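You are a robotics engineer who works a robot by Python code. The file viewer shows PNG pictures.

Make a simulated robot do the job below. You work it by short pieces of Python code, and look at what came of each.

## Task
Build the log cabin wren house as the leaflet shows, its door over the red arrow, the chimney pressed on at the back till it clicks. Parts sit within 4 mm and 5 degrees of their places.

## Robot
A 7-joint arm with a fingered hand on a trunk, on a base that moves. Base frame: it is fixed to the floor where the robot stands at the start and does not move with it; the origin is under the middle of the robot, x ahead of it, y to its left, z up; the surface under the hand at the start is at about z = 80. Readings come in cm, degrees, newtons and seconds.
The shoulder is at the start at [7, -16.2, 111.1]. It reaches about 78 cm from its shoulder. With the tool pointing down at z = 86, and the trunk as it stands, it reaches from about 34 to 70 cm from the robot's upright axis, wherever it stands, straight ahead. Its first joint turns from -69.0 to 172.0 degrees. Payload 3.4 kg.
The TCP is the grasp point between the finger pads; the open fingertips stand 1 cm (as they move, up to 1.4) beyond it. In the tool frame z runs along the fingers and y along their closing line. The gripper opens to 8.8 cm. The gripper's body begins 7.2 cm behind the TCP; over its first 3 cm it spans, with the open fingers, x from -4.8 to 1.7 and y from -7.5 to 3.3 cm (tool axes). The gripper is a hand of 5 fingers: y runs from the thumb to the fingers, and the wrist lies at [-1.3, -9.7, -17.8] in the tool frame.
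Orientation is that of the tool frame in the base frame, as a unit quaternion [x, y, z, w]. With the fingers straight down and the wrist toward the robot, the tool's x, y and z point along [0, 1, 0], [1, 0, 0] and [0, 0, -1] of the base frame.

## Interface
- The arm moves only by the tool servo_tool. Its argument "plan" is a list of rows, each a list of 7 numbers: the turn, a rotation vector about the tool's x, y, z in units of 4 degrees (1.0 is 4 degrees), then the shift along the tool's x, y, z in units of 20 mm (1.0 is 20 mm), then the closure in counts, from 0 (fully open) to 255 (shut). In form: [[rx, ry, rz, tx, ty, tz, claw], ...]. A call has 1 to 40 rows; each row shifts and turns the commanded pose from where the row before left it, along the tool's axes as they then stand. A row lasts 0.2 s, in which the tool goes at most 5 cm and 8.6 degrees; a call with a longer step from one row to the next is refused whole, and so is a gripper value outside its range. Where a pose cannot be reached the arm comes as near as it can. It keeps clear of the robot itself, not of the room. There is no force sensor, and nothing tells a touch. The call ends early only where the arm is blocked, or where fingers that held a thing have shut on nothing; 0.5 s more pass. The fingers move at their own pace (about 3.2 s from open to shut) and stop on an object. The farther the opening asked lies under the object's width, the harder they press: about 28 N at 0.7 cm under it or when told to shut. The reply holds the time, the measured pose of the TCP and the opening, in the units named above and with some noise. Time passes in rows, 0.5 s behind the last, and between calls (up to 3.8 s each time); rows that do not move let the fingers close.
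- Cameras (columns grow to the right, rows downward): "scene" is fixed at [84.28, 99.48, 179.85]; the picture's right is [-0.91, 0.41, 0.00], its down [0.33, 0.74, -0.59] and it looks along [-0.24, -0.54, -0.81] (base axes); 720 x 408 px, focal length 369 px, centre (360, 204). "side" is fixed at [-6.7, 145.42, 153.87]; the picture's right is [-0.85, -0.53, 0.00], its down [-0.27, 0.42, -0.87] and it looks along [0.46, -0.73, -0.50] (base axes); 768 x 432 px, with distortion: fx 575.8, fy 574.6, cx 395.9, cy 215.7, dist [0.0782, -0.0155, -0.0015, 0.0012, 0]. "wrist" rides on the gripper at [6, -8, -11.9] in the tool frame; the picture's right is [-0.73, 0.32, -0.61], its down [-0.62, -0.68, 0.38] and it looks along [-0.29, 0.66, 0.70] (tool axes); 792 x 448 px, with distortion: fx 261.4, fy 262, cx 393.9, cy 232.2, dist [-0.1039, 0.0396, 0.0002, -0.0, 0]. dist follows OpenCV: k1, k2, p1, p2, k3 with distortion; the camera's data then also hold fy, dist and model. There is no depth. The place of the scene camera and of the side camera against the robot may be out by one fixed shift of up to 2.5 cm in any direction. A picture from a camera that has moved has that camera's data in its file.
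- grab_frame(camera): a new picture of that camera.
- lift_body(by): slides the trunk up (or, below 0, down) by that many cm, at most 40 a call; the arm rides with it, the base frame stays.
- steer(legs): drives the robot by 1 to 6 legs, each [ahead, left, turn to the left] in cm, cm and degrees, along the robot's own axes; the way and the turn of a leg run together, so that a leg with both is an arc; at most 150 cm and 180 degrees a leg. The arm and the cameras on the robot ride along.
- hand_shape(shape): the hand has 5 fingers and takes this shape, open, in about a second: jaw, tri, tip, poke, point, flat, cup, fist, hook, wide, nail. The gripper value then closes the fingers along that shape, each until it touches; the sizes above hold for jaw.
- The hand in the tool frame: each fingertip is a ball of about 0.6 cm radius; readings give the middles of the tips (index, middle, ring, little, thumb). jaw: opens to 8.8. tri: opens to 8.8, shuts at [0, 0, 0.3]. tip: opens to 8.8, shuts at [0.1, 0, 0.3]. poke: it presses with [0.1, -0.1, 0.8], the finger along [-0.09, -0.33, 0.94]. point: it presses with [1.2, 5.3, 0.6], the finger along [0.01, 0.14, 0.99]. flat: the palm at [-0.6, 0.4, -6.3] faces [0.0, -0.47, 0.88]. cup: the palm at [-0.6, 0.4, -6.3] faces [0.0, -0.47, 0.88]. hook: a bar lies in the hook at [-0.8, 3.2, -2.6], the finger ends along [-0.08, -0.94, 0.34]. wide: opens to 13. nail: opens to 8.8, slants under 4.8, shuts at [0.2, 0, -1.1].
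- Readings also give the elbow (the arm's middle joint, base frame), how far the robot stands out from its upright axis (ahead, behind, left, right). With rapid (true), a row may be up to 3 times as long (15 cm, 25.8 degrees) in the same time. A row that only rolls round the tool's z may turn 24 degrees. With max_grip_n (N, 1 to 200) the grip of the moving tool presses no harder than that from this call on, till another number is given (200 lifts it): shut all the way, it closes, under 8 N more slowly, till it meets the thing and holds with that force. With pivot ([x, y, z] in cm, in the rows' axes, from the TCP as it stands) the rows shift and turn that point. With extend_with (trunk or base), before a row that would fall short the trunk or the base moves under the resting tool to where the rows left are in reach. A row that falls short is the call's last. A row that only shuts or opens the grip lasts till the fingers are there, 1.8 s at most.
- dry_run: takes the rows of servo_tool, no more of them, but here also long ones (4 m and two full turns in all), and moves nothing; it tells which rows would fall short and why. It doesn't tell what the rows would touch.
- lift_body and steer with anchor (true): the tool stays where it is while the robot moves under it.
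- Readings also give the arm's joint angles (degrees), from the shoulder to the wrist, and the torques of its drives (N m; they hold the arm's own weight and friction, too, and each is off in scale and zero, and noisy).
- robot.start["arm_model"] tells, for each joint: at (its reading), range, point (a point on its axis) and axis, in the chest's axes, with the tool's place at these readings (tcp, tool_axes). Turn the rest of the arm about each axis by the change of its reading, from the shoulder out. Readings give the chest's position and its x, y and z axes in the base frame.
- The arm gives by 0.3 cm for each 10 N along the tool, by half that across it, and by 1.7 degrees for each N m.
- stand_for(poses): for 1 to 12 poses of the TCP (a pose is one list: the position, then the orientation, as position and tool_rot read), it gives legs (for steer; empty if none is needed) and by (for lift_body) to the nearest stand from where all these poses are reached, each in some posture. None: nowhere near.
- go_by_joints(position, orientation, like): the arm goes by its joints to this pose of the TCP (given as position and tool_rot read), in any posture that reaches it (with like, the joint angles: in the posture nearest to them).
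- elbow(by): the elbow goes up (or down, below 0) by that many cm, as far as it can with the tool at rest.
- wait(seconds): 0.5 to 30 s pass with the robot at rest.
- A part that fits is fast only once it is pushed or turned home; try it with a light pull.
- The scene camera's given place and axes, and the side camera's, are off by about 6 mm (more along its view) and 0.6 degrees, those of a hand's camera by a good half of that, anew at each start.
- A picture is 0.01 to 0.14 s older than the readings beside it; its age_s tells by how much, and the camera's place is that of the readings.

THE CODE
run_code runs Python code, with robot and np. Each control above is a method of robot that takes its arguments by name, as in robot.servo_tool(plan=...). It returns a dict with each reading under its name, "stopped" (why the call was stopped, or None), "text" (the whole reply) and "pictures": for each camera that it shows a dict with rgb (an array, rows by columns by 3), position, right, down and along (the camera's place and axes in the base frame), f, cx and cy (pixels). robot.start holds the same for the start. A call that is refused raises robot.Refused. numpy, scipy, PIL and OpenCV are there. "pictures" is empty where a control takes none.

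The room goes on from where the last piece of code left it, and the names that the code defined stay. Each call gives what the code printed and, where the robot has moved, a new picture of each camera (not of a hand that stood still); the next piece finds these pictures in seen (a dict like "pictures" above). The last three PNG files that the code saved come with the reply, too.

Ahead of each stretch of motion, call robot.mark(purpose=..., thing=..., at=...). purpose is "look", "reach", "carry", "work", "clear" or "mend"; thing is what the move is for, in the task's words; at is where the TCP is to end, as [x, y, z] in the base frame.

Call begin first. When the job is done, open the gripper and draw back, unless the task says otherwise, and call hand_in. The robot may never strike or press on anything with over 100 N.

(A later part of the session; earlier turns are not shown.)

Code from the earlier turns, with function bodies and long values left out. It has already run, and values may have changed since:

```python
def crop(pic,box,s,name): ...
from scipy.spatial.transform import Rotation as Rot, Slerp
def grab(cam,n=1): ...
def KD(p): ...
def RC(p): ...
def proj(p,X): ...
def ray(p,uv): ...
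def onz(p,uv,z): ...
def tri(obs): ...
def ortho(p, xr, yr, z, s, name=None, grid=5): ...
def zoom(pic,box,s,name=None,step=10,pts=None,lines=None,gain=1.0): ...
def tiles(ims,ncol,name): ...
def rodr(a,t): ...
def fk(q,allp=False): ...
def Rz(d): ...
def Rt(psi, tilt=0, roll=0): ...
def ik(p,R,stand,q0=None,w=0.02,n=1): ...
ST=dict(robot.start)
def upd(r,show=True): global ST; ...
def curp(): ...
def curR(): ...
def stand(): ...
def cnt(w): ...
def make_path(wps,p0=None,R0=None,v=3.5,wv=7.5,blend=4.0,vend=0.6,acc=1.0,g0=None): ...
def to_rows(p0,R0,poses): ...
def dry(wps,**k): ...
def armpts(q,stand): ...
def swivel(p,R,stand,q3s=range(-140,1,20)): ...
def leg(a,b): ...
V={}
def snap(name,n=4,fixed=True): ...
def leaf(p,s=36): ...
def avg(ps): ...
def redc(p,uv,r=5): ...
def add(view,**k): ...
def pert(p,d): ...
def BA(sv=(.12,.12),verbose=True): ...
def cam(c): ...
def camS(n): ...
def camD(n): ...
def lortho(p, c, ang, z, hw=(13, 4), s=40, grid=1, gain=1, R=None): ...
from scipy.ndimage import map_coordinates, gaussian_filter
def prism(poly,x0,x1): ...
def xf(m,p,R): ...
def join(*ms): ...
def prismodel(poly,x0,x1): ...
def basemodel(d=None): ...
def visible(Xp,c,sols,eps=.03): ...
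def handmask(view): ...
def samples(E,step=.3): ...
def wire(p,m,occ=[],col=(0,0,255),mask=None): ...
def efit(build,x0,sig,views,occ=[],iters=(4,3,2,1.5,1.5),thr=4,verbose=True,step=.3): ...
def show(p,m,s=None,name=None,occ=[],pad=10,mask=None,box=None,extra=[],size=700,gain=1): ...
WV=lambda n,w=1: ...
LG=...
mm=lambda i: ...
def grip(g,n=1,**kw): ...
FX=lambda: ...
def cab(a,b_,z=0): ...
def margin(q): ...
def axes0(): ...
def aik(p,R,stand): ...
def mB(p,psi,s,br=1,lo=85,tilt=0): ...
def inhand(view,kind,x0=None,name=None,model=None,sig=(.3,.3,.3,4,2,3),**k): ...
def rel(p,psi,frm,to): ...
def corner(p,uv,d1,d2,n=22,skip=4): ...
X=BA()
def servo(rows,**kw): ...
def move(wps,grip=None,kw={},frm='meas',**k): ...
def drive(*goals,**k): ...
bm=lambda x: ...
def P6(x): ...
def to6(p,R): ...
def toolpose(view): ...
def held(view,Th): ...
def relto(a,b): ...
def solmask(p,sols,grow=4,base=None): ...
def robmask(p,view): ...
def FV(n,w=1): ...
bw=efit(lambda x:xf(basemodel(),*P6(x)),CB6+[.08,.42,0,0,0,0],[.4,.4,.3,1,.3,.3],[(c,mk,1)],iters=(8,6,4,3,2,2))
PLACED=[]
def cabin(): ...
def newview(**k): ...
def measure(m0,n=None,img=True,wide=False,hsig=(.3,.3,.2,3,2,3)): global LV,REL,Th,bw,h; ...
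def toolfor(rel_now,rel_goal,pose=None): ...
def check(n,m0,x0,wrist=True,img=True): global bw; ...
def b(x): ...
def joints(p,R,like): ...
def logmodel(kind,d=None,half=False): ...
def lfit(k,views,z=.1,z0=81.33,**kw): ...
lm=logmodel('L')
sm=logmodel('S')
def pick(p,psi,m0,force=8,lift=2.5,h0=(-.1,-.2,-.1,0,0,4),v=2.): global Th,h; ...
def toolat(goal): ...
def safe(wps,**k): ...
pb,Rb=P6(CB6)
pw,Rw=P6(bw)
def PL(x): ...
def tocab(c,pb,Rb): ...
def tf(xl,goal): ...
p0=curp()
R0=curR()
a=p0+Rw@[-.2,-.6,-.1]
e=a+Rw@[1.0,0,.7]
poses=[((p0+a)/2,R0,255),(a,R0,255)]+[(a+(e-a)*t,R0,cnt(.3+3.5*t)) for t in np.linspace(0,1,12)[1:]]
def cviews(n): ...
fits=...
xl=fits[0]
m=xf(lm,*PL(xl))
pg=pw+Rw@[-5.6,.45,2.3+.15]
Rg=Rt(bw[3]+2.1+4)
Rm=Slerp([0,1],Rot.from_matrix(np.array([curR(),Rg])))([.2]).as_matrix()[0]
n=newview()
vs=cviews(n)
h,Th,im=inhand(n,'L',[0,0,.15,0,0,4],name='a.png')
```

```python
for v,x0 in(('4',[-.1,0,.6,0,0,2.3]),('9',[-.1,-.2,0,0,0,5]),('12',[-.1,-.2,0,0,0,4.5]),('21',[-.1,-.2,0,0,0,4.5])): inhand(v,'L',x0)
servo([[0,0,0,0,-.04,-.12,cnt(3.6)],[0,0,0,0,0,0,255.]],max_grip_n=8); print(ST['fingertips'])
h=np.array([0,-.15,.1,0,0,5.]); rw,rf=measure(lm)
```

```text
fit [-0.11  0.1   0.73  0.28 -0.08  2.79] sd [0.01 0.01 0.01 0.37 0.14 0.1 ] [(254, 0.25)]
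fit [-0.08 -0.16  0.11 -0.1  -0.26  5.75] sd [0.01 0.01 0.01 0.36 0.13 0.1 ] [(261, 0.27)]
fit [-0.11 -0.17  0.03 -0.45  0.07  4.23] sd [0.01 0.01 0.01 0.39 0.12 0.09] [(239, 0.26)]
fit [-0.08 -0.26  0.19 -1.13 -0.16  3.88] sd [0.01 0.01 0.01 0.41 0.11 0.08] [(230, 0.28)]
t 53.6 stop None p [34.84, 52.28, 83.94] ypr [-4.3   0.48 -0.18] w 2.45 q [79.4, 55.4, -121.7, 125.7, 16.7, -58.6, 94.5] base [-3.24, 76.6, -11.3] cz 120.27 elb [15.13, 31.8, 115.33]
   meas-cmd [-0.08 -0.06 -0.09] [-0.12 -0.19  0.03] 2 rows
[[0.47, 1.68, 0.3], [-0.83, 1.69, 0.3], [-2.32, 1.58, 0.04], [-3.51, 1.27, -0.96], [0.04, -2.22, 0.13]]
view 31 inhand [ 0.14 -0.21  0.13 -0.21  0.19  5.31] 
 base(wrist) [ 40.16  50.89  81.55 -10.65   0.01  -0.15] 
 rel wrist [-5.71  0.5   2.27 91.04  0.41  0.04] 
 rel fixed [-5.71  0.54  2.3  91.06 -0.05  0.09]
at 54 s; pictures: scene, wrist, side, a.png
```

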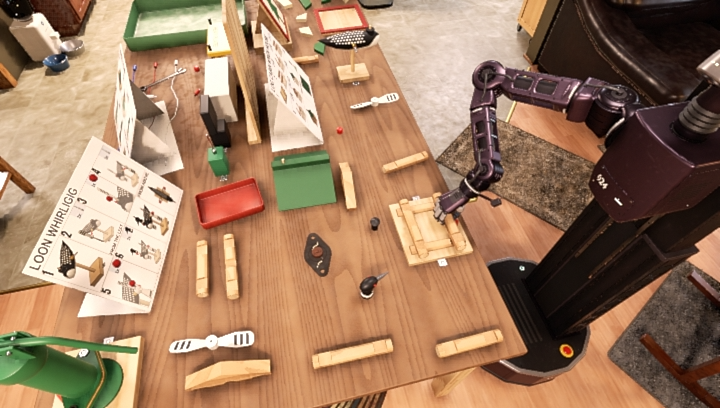

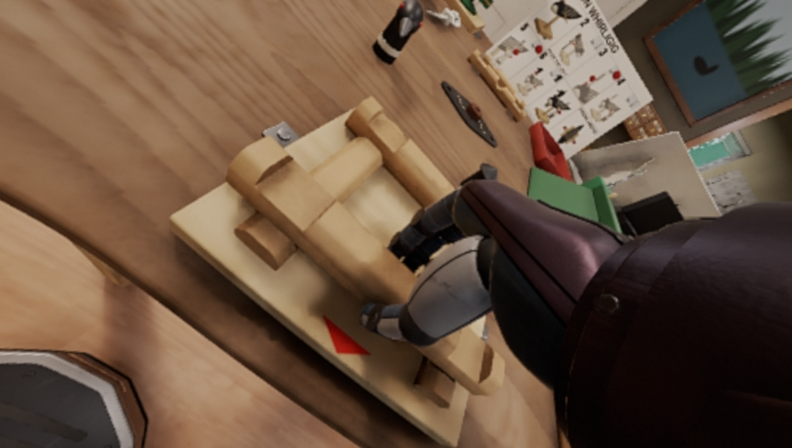

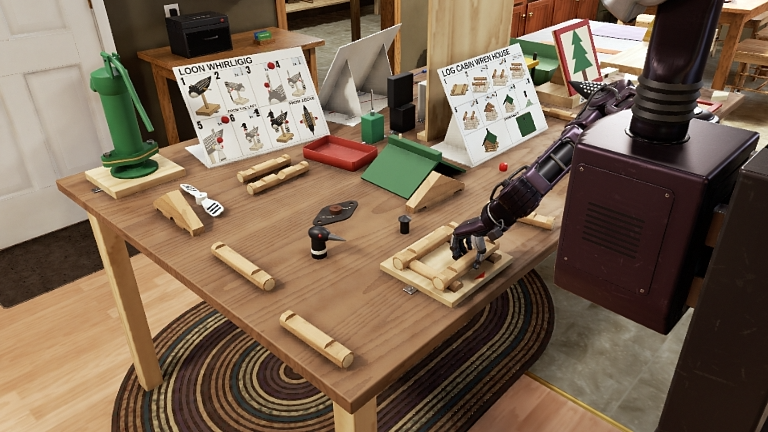

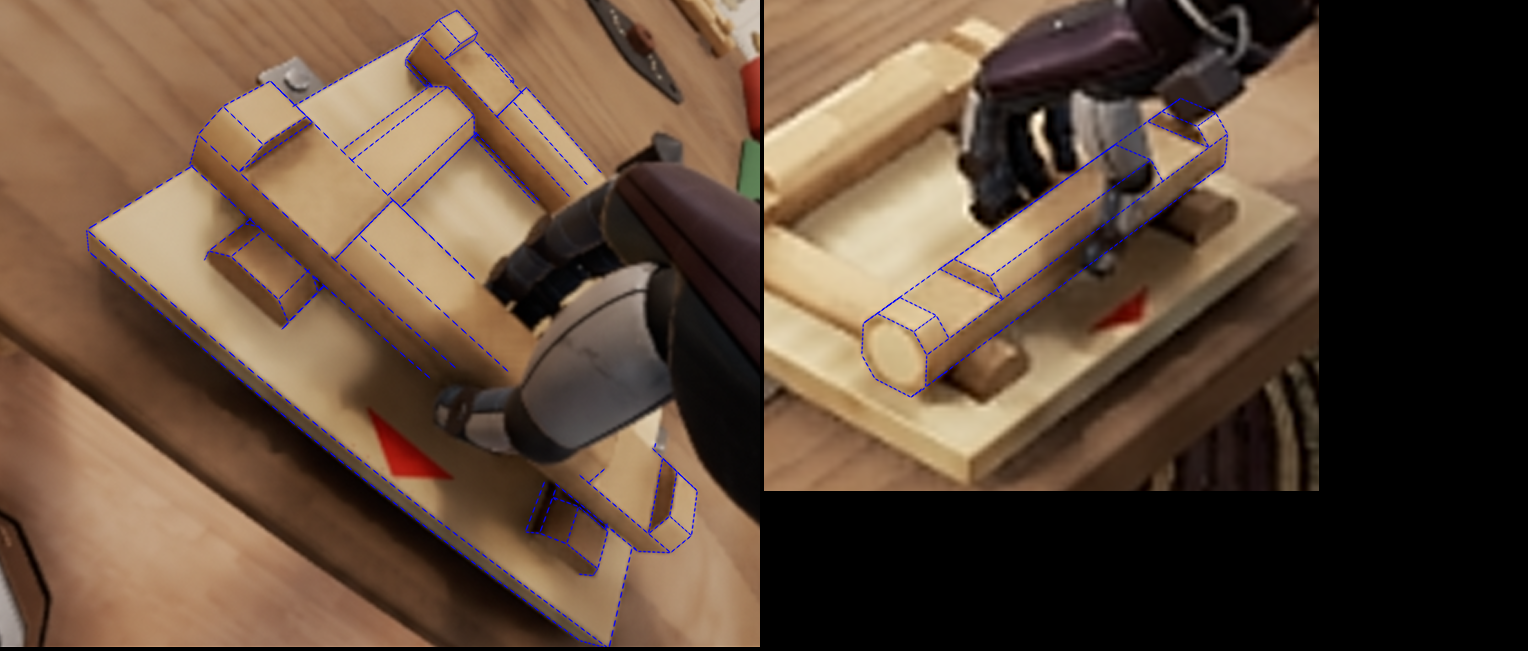

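```python
now=np.array([-5.71,.52,2.28,91.05,0,0])
robot.mark(purpose='carry',thing='long log (step 2, front)',at=toolfor(now,[-5.5,0,1.5,90,0,0])[0].tolist())
move([toolfor(now,[-5.68,.45,2.65,90.8,0,0]),toolfor(now,[-5.5,0,2.6,90,0,0])],v=.4,vend=.4,blend=.1)
rw,rf=measure(lm,img=False)
def seat(m0,goal,img=True):
    rw,rf=REL; now=.65*rw+.35*rf; now[4:]=0 if np.abs(rw[4:]).max()<1 else rw[4:]
    assert np.abs(rw-rf)[:3].max()<.25,'cameras disagree'
    g=np.array(goal,float); wps=[]
    if np.abs(now-g)[:2].max()>.12 or abs(now[3]-g[3])>.8:
        g1=g.copy(); g1[2]=max(g[2]+.95,min(now[2]-.1,g[2]+1.2)); wps.append(toolfor(now,g1))
    move(wps+[toolfor(now,g)],v=.5,vend=.4,blend=.2)
    return measure(m0,img=img)
seat(lm,[-5.5,0,1.5,90,0,0]);
```

```text
t 54.6 stop None p [34.87, 51.69, 84.08] ypr [-5.43  0.49 -0.02] w 2.42 q [79.9, 56.3, -121.4, 125.7, 17.6, -58.5, 94.2] base [-3.23, 76.6, -11.3] cz 120.27 elb [14.5, 31.66, 115.5]
   meas-cmd [-0.16 -0.09 -0.26] [ 0.03 -0.2  -0.05] 3 rows
view 32 inhand [ 0.29 -0.18  0.15  0.37 -0.77  5.78] 
 base(wrist) [ 40.17  51.    81.43 -10.61   0.02  -0.25] 
 rel wrist [-5.53 -0.02  2.53 89.41  1.06  0.89] 
 rel fixed [-5.54  0.06  2.59 89.45  0.34  0.85]
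t 55.7 stop None p [34.83, 51.84, 83.15] ypr [-4.95 -0.52  1.08] w 2.42 q [78.2, 56.3, -122.3, 124.3, 13.5, -56.2, 96.5] base [-3.23, 76.6, -11.3] cz 120.33 elb [14.43, 31.71, 114.78]
   meas-cmd [-0.23  0.07 -0.15] [ 0.37 -0.09 -0.15] 3 rows
view 33 inhand [ 0.03 -0.18  0.27 -0.12 -1.03  5.6 ] 
 base(wrist) [ 40.12  50.89  81.38 -10.58  -0.05  -0.38] 
 rel wrist [-5.54 -0.02  1.54 90.03 -0.21 -0.16] 
 rel fixed [-5.58  0.02  1.52 89.75 -0.36 -0.21]
at 56 s; pictures: scene, wrist, side, a.png
```

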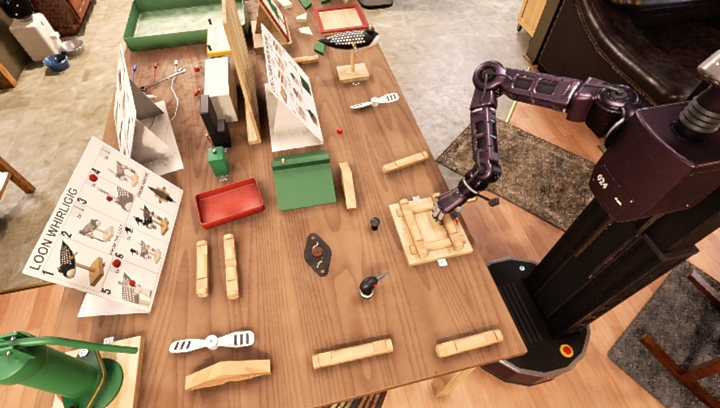

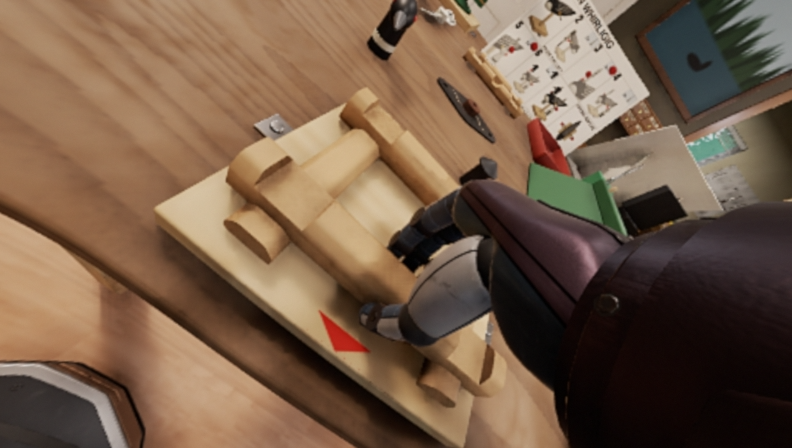

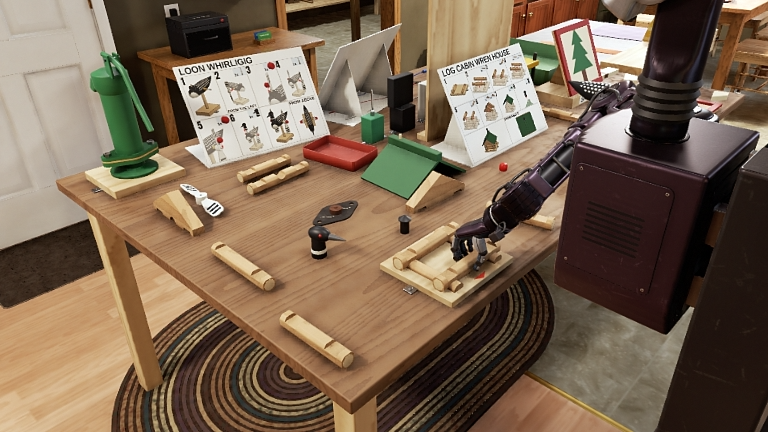

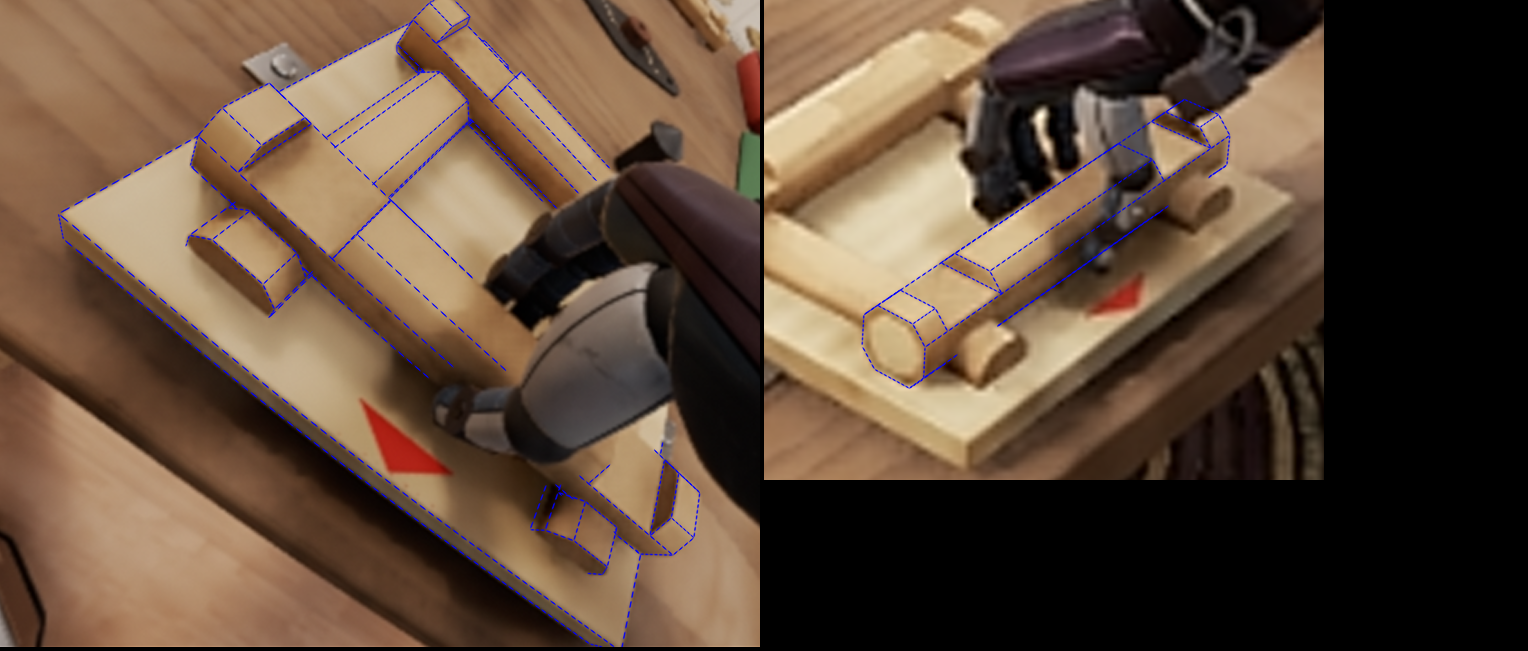

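```python
PLACED.append((lm,np.array([-5.55,0,1.5]),Rz(90)))
mts=[];mrs=[]
for k,v in V.items():
    st=v['st']; Rr=Rot.from_quat(st['tool_rot']).as_matrix(); mts.append(Rr.T@(v['W']['position']-st['position'])); mrs.append(Rr.T@RC(v['W']).T)
MT=np.mean(mts,0); MR=Rot.from_matrix(np.array(mrs)).mean(); print(MT,np.std(mts,0),np.degrees((Rot.from_matrix(np.array(mrs))*MR.inv()).as_rotvec()).std(0)); MR=MR.as_matrix()
def snap(name,n=4,fixed=True):
    W=grab('wrist',n); st=dict(ST); R=RC(W).T@MR.T
    st['position']=W['position']-R@MT; st['tool_rot']=Rot.from_matrix(R).as_quat()
    V[name]=dict(W=W,st=st)
    if fixed: V[name]['S']=grab('scene',n); V[name]['D']=grab('side',n)
    return V[name]
n='33'
ortho(camS(n),(5,80),(-105,-20),81,10,'a.png')
tiles([zoom(V[n]['S'],(240,0,400,90),6,step=20),zoom(V['13']['D'],(520,10,680,160),5,step=20)],1,'b.png')
```

```text
[  6.05  -7.98 -11.85] [0.08 0.11 0.11] [0.06 0.1  0.09]
at 56 s; pictures: a.png, b.png
```

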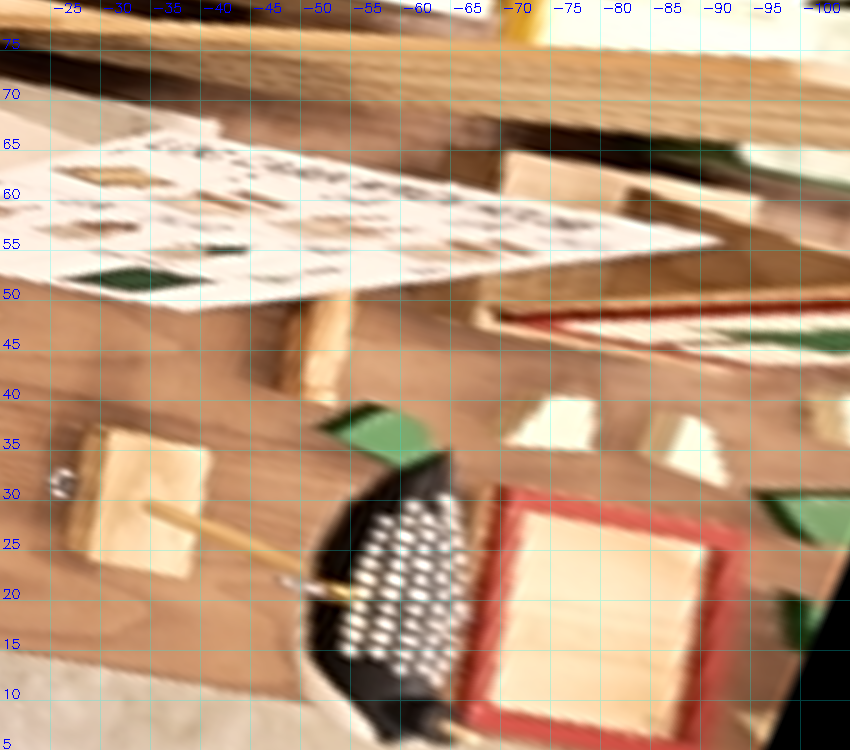

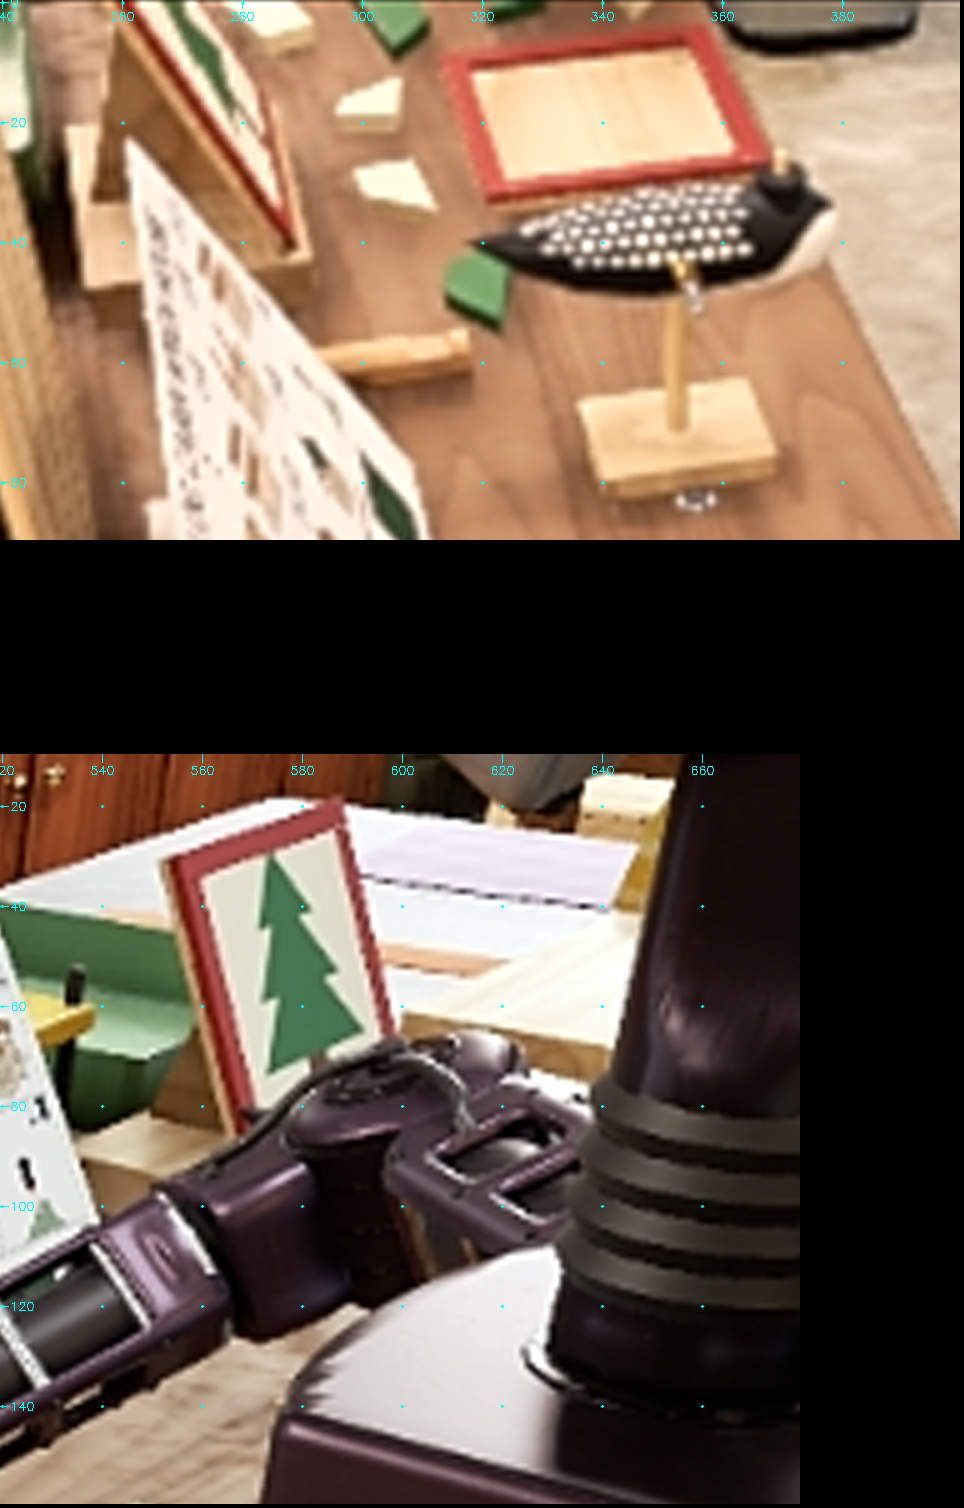

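```python
Sx,Dx=cam('S'),cam('D')
BLs,e=tri([(Sx,(288,41)),(Dx,(569.5,96.5))]); print('sign bottom-left',BLs,e, 'easel corner',tri([(Sx,(291.5,42.5)),(Dx,(572,100))]))
def onplane(c,uv,p,n): d=ray(c,uv)[0]; return c['position']+d*((p-c['position'])@n)/(d@n)
vdir=Rz(-10.6)[:,1]
print('sign top-left',onplane(Dx,(554.5,31),BLs,vdir),onplane(Dx,(551.5,30),BLs,vdir),onplane(Sx,(259.5,3),BLs,vdir),tri([(Sx,(259,0)),(Dx,(554.5,31))]))
print('loon tail',tri([(Sx,(317,40)),(Dx,(568,82))]),'peg',tri([(Sx,(369.5,24)),(Dx,(638,83))]),'leaflet TR',tri([(camS('5'),(261.5,22)),(camD('5'),(519.5,43))]))
LG['8'][1:]=[49.5,-52,-8]
vs8=[(cam('2'),handmask('2'),1),(cam('1'),handmask('1'),1)]
mS=np.zeros((408,720),np.uint8); mS[:,:297]=1; mD=np.zeros((432,768),np.uint8); mD[:,:547]=1
x8=lfit('8',vs8+[(camS('33'),mS,1),(Dx,mD,1)],iters=(5,4,3,2,1.5)); m=xf(sm,x8[:3],Rz(x8[3]))
tiles([show(cam('2'),m,size=500,pad=25),show(Dx,m,size=500),show(camS('33'),m,size=400)],3,'a.png')
```

```text
sign bottom-left [ 49.68 -64.02  84.19] [0.09, 0.09] easel corner (array([ 48.34, -63.32,  83.39]), [0.19, 0.19])
sign top-left [ 59.2  -65.81 105.97] [ 60.39 -66.03 106.14] [ 58.71 -65.71 102.49] (array([ 58.77, -62.99, 105.8 ]), [0.86, 0.86])
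loon tail (array([ 43.72, -37.09,  97.49]), [0.02, 0.02]) peg (array([ 22.62, -32.7 , 101.54]), [0.11, 0.11]) leaflet TR (array([ 63.13, -42.78, 106.16]), [0.04, 0.04])
fit [ 48.55 -51.78  81.3   -8.8 ] sd [0.03 0.11 0.07 0.39] [(148, 0.27), (102, 0.49), (106, 0.5), (178, 0.25)]
at 56 s; pictures: a.png
```

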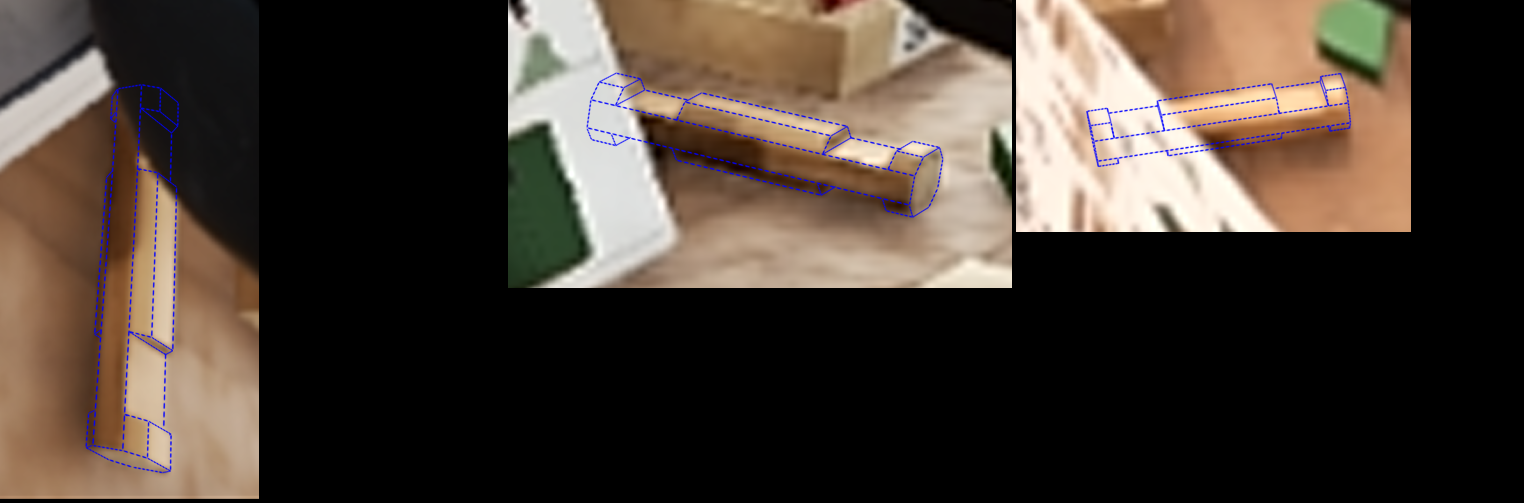

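```python
U=Rz(-10.6)[:,0]; Vv=Rz(-10.6)[:,1]
def stand_rel(p,a,b_,hd=-10.6): q=np.array([p[0],p[1],0])-Rz(hd)@[a,b_,0]; return (q[0],q[1],hd)
for cz in(120,125):
  for a in(46,50,53):
    print(cz,a,[(b_,[round(mB([48.5,-51.8,z],85,(*stand_rel(x8,a,b_),cz))) for z in(81.5,95,107)]) for b_ in(0,-6,-12)])
for cz in(120,125):
  for a in(41,44,47):
    for b_ in(-4,0,4):
        s=(*cab(-a,b_)[:2],-10.6,cz)
        print(cz,a,b_,[round(mB(p,psi,s)) for p,psi in[(cab(0,7,3),84),(cab(0,7,26),84),(cab(0,-7,3),84),([34.2,23.7,81.5],94.5),([34.2,23.7,90],94.5)]])
print([round(mB(cab(0,v,26),84,stand())) for v in(0,7,12)])
```

```text
120 46 [(0, [41, 37, 29]), (-6, [38, 34, 26]), (-12, [36, 29, 23])]
120 50 [(0, [35, 33, 25]), (-6, [36, 30, 22]), (-12, [31, 27, 18])]
120 53 [(0, [22, 28, 21]), (-6, [24, 27, 18]), (-12, [22, 23, 14])]
125 46 [(0, [41, 37, 33]), (-6, [40, 37, 30]), (-12, [37, 32, 26])]
125 50 [(0, [24, 36, 29]), (-6, [26, 32, 26]), (-12, [25, 30, 22])]
125 53 [(0, [11, 31, 26]), (-6, [13, 28, 22]), (-12, [12, 25, 18])]
120 41 -4 [40, 38, 41, 28, 22]
120 41 0 [43, 38, 41, 25, 19]
120 41 4 [43, 34, 38, 21, 13]
120 44 -4 [38, 35, 41, 25, 22]
120 44 0 [42, 35, 39, 21, 16]
120 44 4 [41, 33, 39, 17, 12]
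120 47 -4 [36, 32, 38, 21, 19]
120 47 0 [40, 32, 38, 17, 14]
120 47 4 [41, 30, 36, 11, 10]
125 41 -4 [39, 39, 43, 29, 27]
125 41 0 [44, 37, 44, 26, 21]
125 41 4 [43, 33, 40, 21, 18]
125 44 -4 [36, 38, 42, 25, 24]
125 44 0 [42, 36, 41, 21, 20]
125 44 4 [44, 35, 41, 16, 16]
125 47 -4 [31, 37, 41, 21, 21]
125 47 0 [37, 36, 39, 15, 16]
125 47 4 [41, 34, 37, 8, 11]
[16, 23, 25]
at 56 s; pictures: none, as the robot has not moved
```

```python
robot.mark(purpose='clear',thing='long log (step 2, front)',at=(curp()+[0,0,6]).tolist())
grip(cnt(4.5))
S8=stand_rel(x8,49,-3)
robot.mark(purpose='reach',thing='short log (step 3)',at=[48.5,-51.8,81.5])
p,psi=rel([47.5,-51.5,107],85.5,stand(),S8); print(p,psi,S8)
safe([(curp()+[0,0,7],None),(p,Rt(psi))],v=3,wv=8,blend=3)
n=newview(); PLACED.pop(); rw,rf=check(n,lm,[-5.5,0,1.5,90,0,0],wrist=False,img=False); PLACED.append((lm,np.array([-5.55,0,1.5]),Rz(90)))
drive(S8)
n=newview(); x8=lfit('8',[WV(n)],z=.2,iters=(8,6,4,3,2,1.5))
```

```text
t 56.9 stop None p [34.82, 51.85, 83.14] ypr [-4.95 -0.44  1.15] w 4.47 q [78.1, 56.3, -122.2, 124.3, 13.5, -56.1, 96.5] base [-3.24, 76.6, -11.3] cz 120.33 elb [14.03, 31.7, 114.86]
[[0.51, 2.9, 0.42], [-0.92, 2.85, 0.36], [-2.31, 2.91, 0.04], [-3.6, 3.03, -0.96], [-0.03, -2.84, 0.17]]
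[ 43.17  64.35 107.  ] 84.8 (np.float64(0.9390369727730317), np.float64(-39.82115984996342), -10.6)
t 60.7 stop None p [43.3, 64.29, 106.83] ypr [84.95  0.44 -0.36] w 4.47 q [104.4, 36.5, -102.3, 94.2, 127.6, -58.6, -48.5] base [-3.24, 76.6, -11.3] cz 120.28 elb [22.96, 38.3, 125.9]
   meas-cmd [-0.09 -0.19 -0.22] [-0.02 -0.34  0.01] 17 rows
placed (fixed) [-5.55  0.04  1.54 90.13 -0.62 -0.17]
legs [[26.2, -113.5, 0.7]]
t 67.0 stop None p [47.08, -51.24, 106.94] ypr [84.5   0.45 -0.25] w 4.47 q [104.4, 36.4, -102.4, 94.3, 127.5, -58.5, -48.3] base [0.98, -39.06, -11.4] cz 120.27 elb [26.84, -77.08, 126.35]
fit [ 49.89 -51.33  81.49  -9.15] sd [0.03 0.02 0.09 0.18] [(141, 0.24)]
at 67 s; pictures: scene, wrist, side
```

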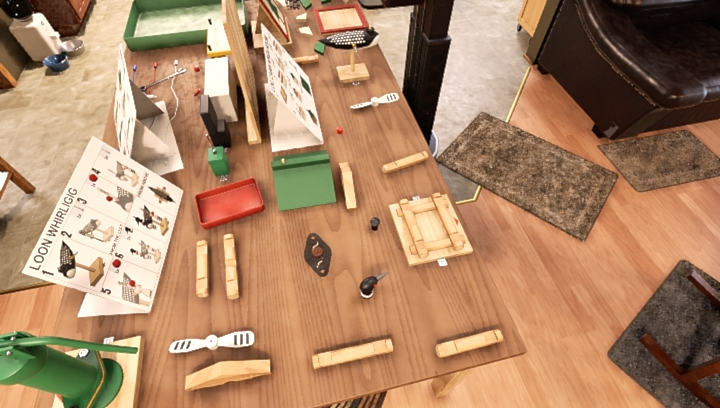

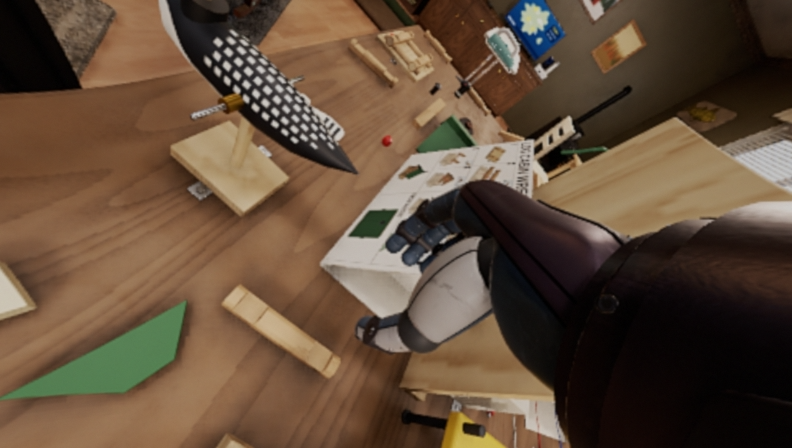

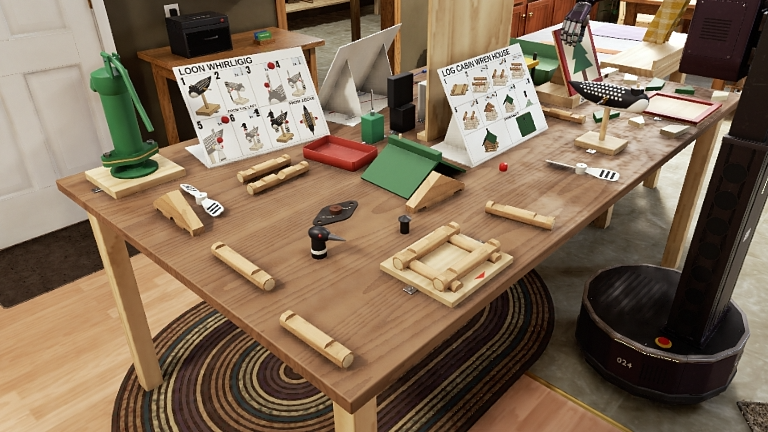

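```python
c=cam(n); print('leaflet',onz(c,(320,264.5),80.2),onz(camD(n),(548.5,127),80.2),'easel',onz(c,(226,433),83.39),'bead',onz(c,(387,141),80.86),X['bead'])
st=V[n]['st']; T=np.array(st['fingertips'])@Rot.from_quat(st['tool_rot']).as_matrix().T+st['position']
tiles([show(c,xf(sm,x8[:3],Rz(x8[3])),size=500),zoom(camD(n),(545,0,605,55),9,pts=proj(camD(n),T))],2,'a.png')
```

```text
leaflet [[ 49.02 -39.11  80.2 ]] [[ 48.88 -40.76  80.2 ]] easel [[ 47.59 -62.4   83.39]] bead [[49.17 -1.11 80.86]] [49.01 -1.73 80.92]
at 67 s; pictures: a.png
```

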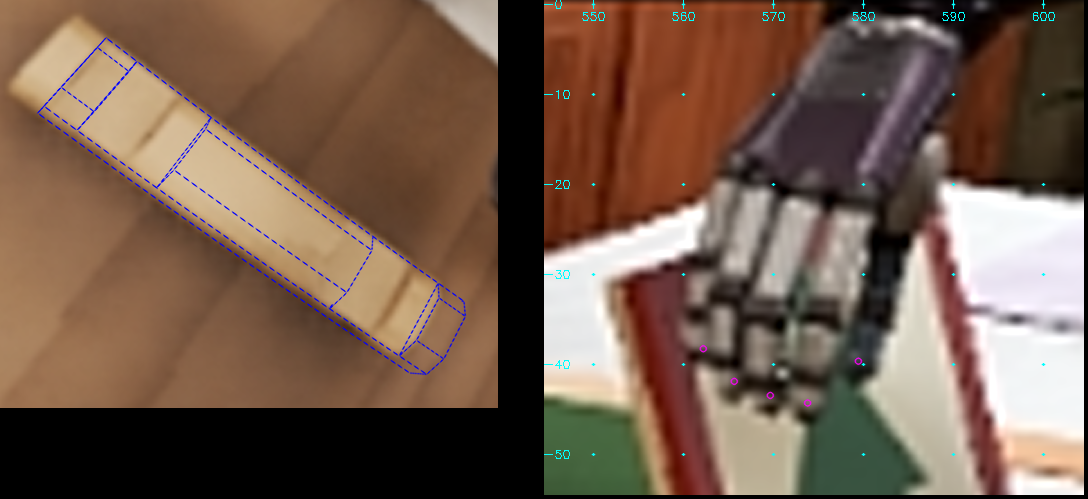

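```python
def escore(m,views,occ=[]):
    E,sol=m; idx,tt=samples(E,.2); Xp=E[idx,0]+(E[idx,1]-E[idx,0])*tt[:,None]; T=E[idx,1]-E[idx,0]; L=np.linalg.norm(T,axis=1); T/=L[:,None]+1e-9; tot=0
    for p,mask,wt in views:
        im=gaussian_filter(p['rgb'].astype(float),(.6,.6,0)); uv=proj(p,Xp); t=proj(p,Xp+.05*T)-uv; t/=np.linalg.norm(t,axis=1,keepdims=True)+1e-9; nn=np.c_[-t[:,1],t[:,0]]; hh,ww=im.shape[:2]
        ii=np.where((uv[:,0]>5)&(uv[:,0]<ww-6)&(uv[:,1]>5)&(uv[:,1]<hh-6))[0]; ii=ii[visible(Xp[ii],p['position'],sol+occ)]
        if mask is not None: ii=ii[mask[uv[ii,1].round().astype(int),uv[ii,0].round().astype(int)]==0]
        if not len(ii): continue
        f=lambda Q:np.stack([map_coordinates(im[...,c],[Q[:,1],Q[:,0]],order=1) for c in range(3)],-1)
        g=np.linalg.norm(f(uv[ii]+nn[ii])-f(uv[ii]-nn[ii]),axis=1).clip(0,40); w=np.where(L[ii]<3.2,2,1); tot+=wt*(g*w).sum()/w.sum()
    return tot
def lfit(k,views,z=.1,z0=81.3,offs=[(0,0),(.7,0),(-.7,0),(0,.6),(0,-.6),(.7,.6),(-.7,.6)],iters=(5,4,3,2,1.5)):
    m0=logmodel(LG[k][0]); b=lambda x:xf(m0,x[:3],Rz(x[3])); out=[]
    for o in offs:
        c=np.array([LG[k][1],LG[k][2],z0])+Rz(LG[k][3])@[o[0],o[1],0]
        x=efit(b,np.r_[c,LG[k][3]],[.6,.6,z,2],views,iters=iters,verbose=False); out.append((escore(b(x),views),x))
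    out.sort(key=lambda a:-a[0]); print('log',k,out[0][1],'scores',[round(a[0],1) for a in out]); return out[0][1]
def reach(x,m0,side=90,pre=.75,v=3,via=[]):
    global h,Th
    psi=x[3]+side+4.5; R=Rt(psi); p=np.array([x[0],x[1],81.45+pre])+R@[0,.12,0]
    safe(via+[(p+[0,0,4],R),(p,R)],grip=cnt(4.5),v=v,wv=8,blend=3)
    n=newview(fixed=False); h,Th,im=inhand(n,None,[0,-.15,.15+pre,0,0,4.5],model=m0,name='a.png',sig=(.4,.4,.4,1,1,2),iters=(10,8,6,4,3,2,1.5))
def close(m0,hg=(0,-.18,.15),force=8):
    global h,Th
    d=h[:3]-hg; assert np.abs(d).max()<1.4
    rz=float(np.clip(h[5]-4.8,-4,4))
    servo([[0,0,rz/8,*[float(a) for a in d/4],cnt(4.1)],[0,0,rz/8,*[float(a) for a in d/4],cnt(3.7)],[0,0,0,0,0,0,cnt(3.7)],[0,0,0,0,0,0,255.]],max_grip_n=force); print(ST['fingertips'])
    n=newview(fixed=False); h,Th,im=inhand(n,None,[*hg,0,0,5],model=m0,name='a.png',sig=(.3,.3,.3,2,1,3))
x8=lfit('8',[WV(n)],z=.2)
reach(x8,sm,via=[([47.5,-50.5,95],Rt(85.4))])
```

```text
log 8 [ 48.6  -51.1   81.4   -9.15] scores [np.float64(28.6), np.float64(18.3), np.float64(18.3), np.float64(16.0), np.float64(11.0), np.float64(10.9), np.float64(10.9)]
t 69.8 stop None p [48.62, -51.13, 82.0] ypr [85.41 -0.   -0.11] w 4.47 q [74.1, 27.6, -106.0, 74.1, 120.8, -43.6, -70.3] base [0.98, -39.05, -11.4] cz 120.25 elb [29.29, -73.37, 111.72]
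   meas-cmd [ 0.01 -0.15 -0.2 ] [-0.   -0.11  0.06] 12 rows
fit [-0.1  -0.16  0.65 -0.43 -0.06  4.39] sd [0.01 0.01 0.01 0.39 0.14 0.11] [(243, 0.26)]
at 70 s; pictures: scene, wrist, side, a.png
```

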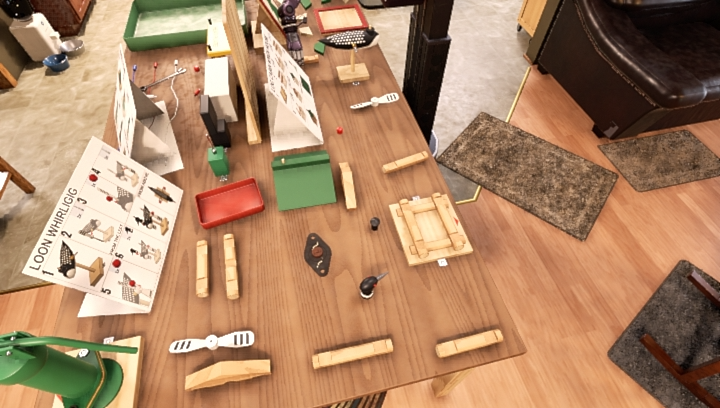

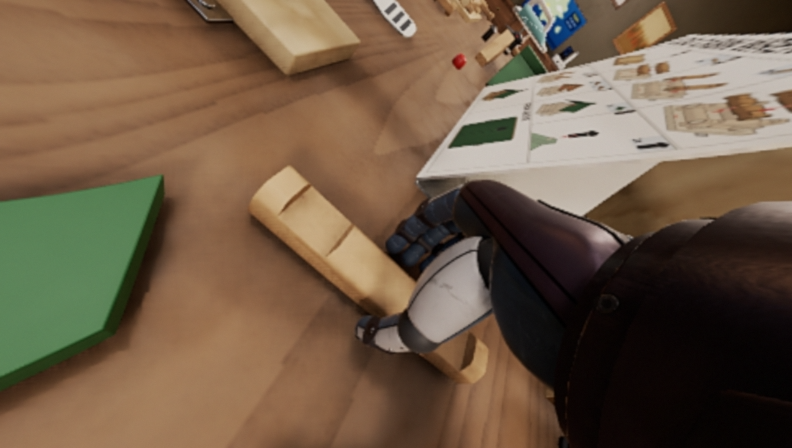

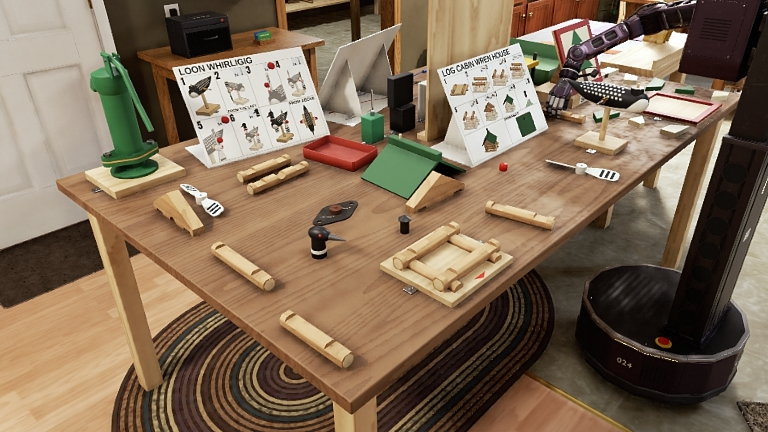

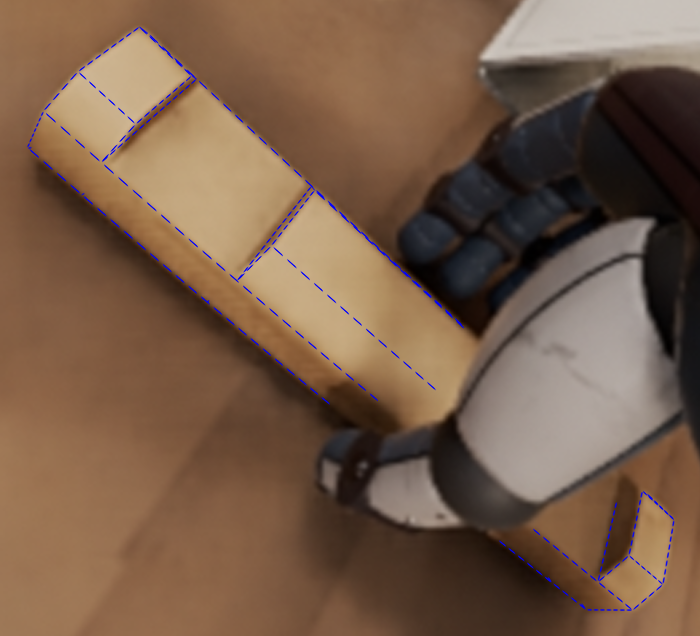

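```python
close(sm)
assert -.1<h[2]<.38
robot.mark(purpose='carry',thing='short log (step 3, left)',at=toolat([0,7,3,180,0,0])[0].tolist())
C2=(*cab(-44,-1)[:2],-10.6)
pe,Re=toolat([0,7,26,180,0,0]); p,psi=rel(pe,79.4+h[5],stand(),C2); print(p,psi)
safe([([48,-50.8,92],None),([47,-50,107],Rt(psi))],v=2.8,acc=.5)
n=newview(fixed=False); h,Th,im=inhand(n,None,h,model=sm); print(ST['fingertips'])
```

```text
t 72.1 stop None p [48.66, -51.06, 81.45] ypr [85.76 -0.12 -0.11] w 2.41 q [73.2, 26.9, -105.4, 72.6, 121.0, -44.2, -71.7] base [0.98, -39.05, -11.4] cz 120.25 elb [29.03, -72.73, 111.31]
   meas-cmd [-0.05 -0.09 -0.25] [ 0.11 -0.12 -0.01] 4 rows
[[0.48, 1.79, 0.39], [-1.02, 1.66, 0.34], [-2.31, 1.51, -0.01], [-3.61, 1.39, -0.99], [0.07, -2.0, 0.21]]
fit [ 0.02 -0.07  0.2  -0.93 -0.1   6.14] sd [0.01 0.01 0.01 0.44 0.14 0.11] [(228, 0.26)]
[ 45.72 -39.48 107.57] 84.7394421163403
t 75.6 stop None p [47.12, -49.87, 107.13] ypr [84.73  0.34 -0.02] w 2.34 q [104.1, 34.6, -101.4, 94.1, 127.0, -58.5, -46.5] base [0.98, -39.05, -11.4] cz 120.28 elb [27.68, -76.16, 126.51]
   meas-cmd [ 0.02 -0.01 -0.12] [-0.23 -0.1  -0.02] 15 rows
fit [-0.   -0.09  0.22 -0.4  -1.64  5.49] sd [0.01 0.01 0.02 0.59 0.15 0.12] [(223, 0.36)]
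[[0.48, 1.68, 0.38], [-0.9, 1.74, 0.22], [-2.31, 1.51, -0.01], [-3.61, 1.39, -0.99], [-0.02, -2.1, 0.23]]
at 76 s; pictures: scene, wrist, side, a.png
```

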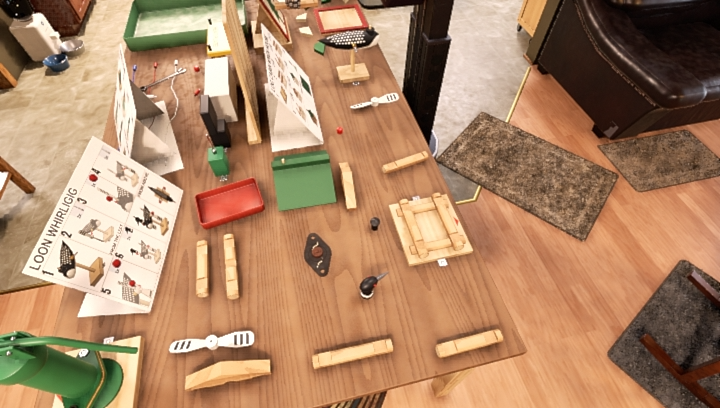

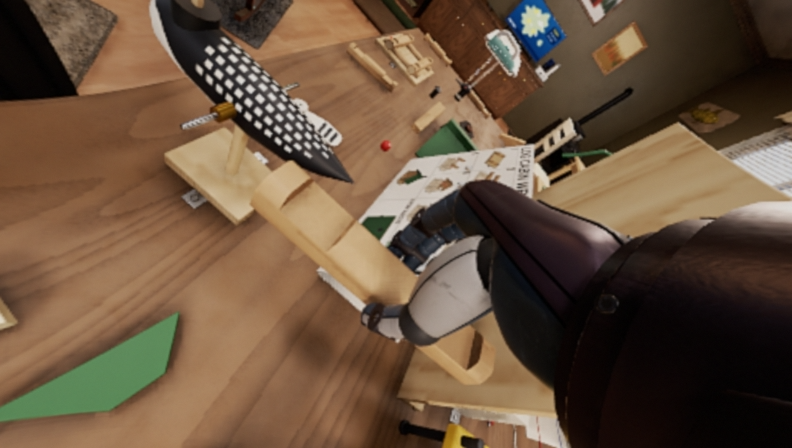

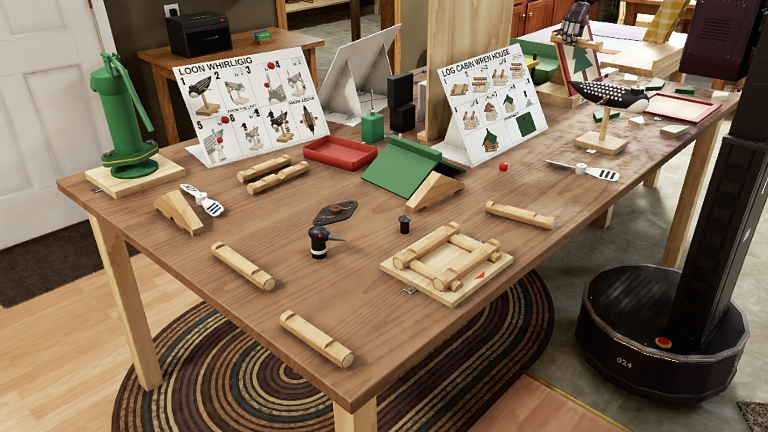

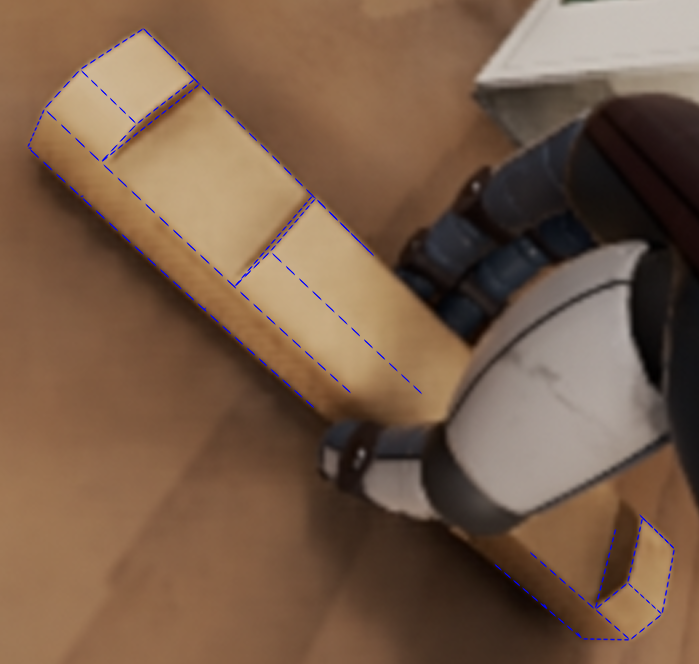

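```python
wrap=lambda a:(a+180)%360-180
def fuse():
    rw,rf=REL; assert np.abs(rw-rf)[:3].max()<.35,'cameras disagree'
    now=.65*rw+.35*rf; now[4:]=[rw[4] if abs(rw[4])>1.5 else 0,.7*rw[5]+.3*rf[5]]; return now
def seat(m0,goal,img=True):
    now=fuse(); g=np.array(goal,float); wps=[]
    if np.abs(now-g)[:2].max()>.12 or abs(wrap(now[3]-g[3]))>.8:
        g1=g.copy(); g1[2]=max(g[2]+.95,min(now[2]-.1,g[2]+1.2)); wps.append(toolfor(now,g1))
    move(wps+[toolfor(now,g)],v=.5,vend=.4,blend=.2)
    return measure(m0,img=img)
def hover(m0,goal,dz=1.45,via=[],up=4.5,v=2.8,img=True,wide=True):
    g=np.array(goal,float); g[2]+=dz; pe,Re=toolat(g)
    safe(via+[(pe+[0,0,up],Re),(pe,Re)],v=v,wv=7.5,acc=.6,blend=3)
    assert 2<ST['gripper_width']<3.2
    return measure(m0,img=img,wide=wide)
drive(C2)
n=newview(fixed=False); h,Th,im=inhand(n,None,h,model=sm)
assert 2<ST['gripper_width']<3
hover(sm,[0,7,3,180,0,0]);
```

```text
legs [[-22.7, 94.1, 0.8]]
t 80.6 stop None p [42.99, 43.89, 107.2] ypr [84.38  0.11 -0.01] w 2.34 q [104.0, 34.7, -101.3, 94.0, 127.1, -58.5, -46.6] base [-3.08, 55.24, -11.9] cz 120.25 elb [23.15, 17.76, 126.34]
fit [ 0.   -0.08  0.24 -0.6  -1.8   5.6 ] sd [0.01 0.01 0.01 0.44 0.15 0.11] [(239, 0.28)]
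t 83.8 stop None p [41.49, 57.83, 85.94] ypr [84.96  0.53  1.7 ] w 2.34 q [82.6, 11.2, -113.2, 84.5, 109.7, -33.3, -37.6] base [-3.08, 55.24, -11.9] cz 120.25 elb [29.81, 28.26, 115.06]
   meas-cmd [ 0.07 -0.02 -0.13] [-0.04 -0.13 -0.07] 14 rows
view 40 inhand [ 0.   -0.09  0.24 -0.08 -1.74  5.54] 
 base(wrist) [ 40.44  51.26  81.44 -10.52   0.07  -0.36] 
 rel wrist [   0.04    6.74    4.32 -179.93    0.6    -0.27] 
 rel fixed [  -0.03    6.81    4.43 -180.12    1.97    0.12]
at 84 s; pictures: scene, wrist, side, a.png
```

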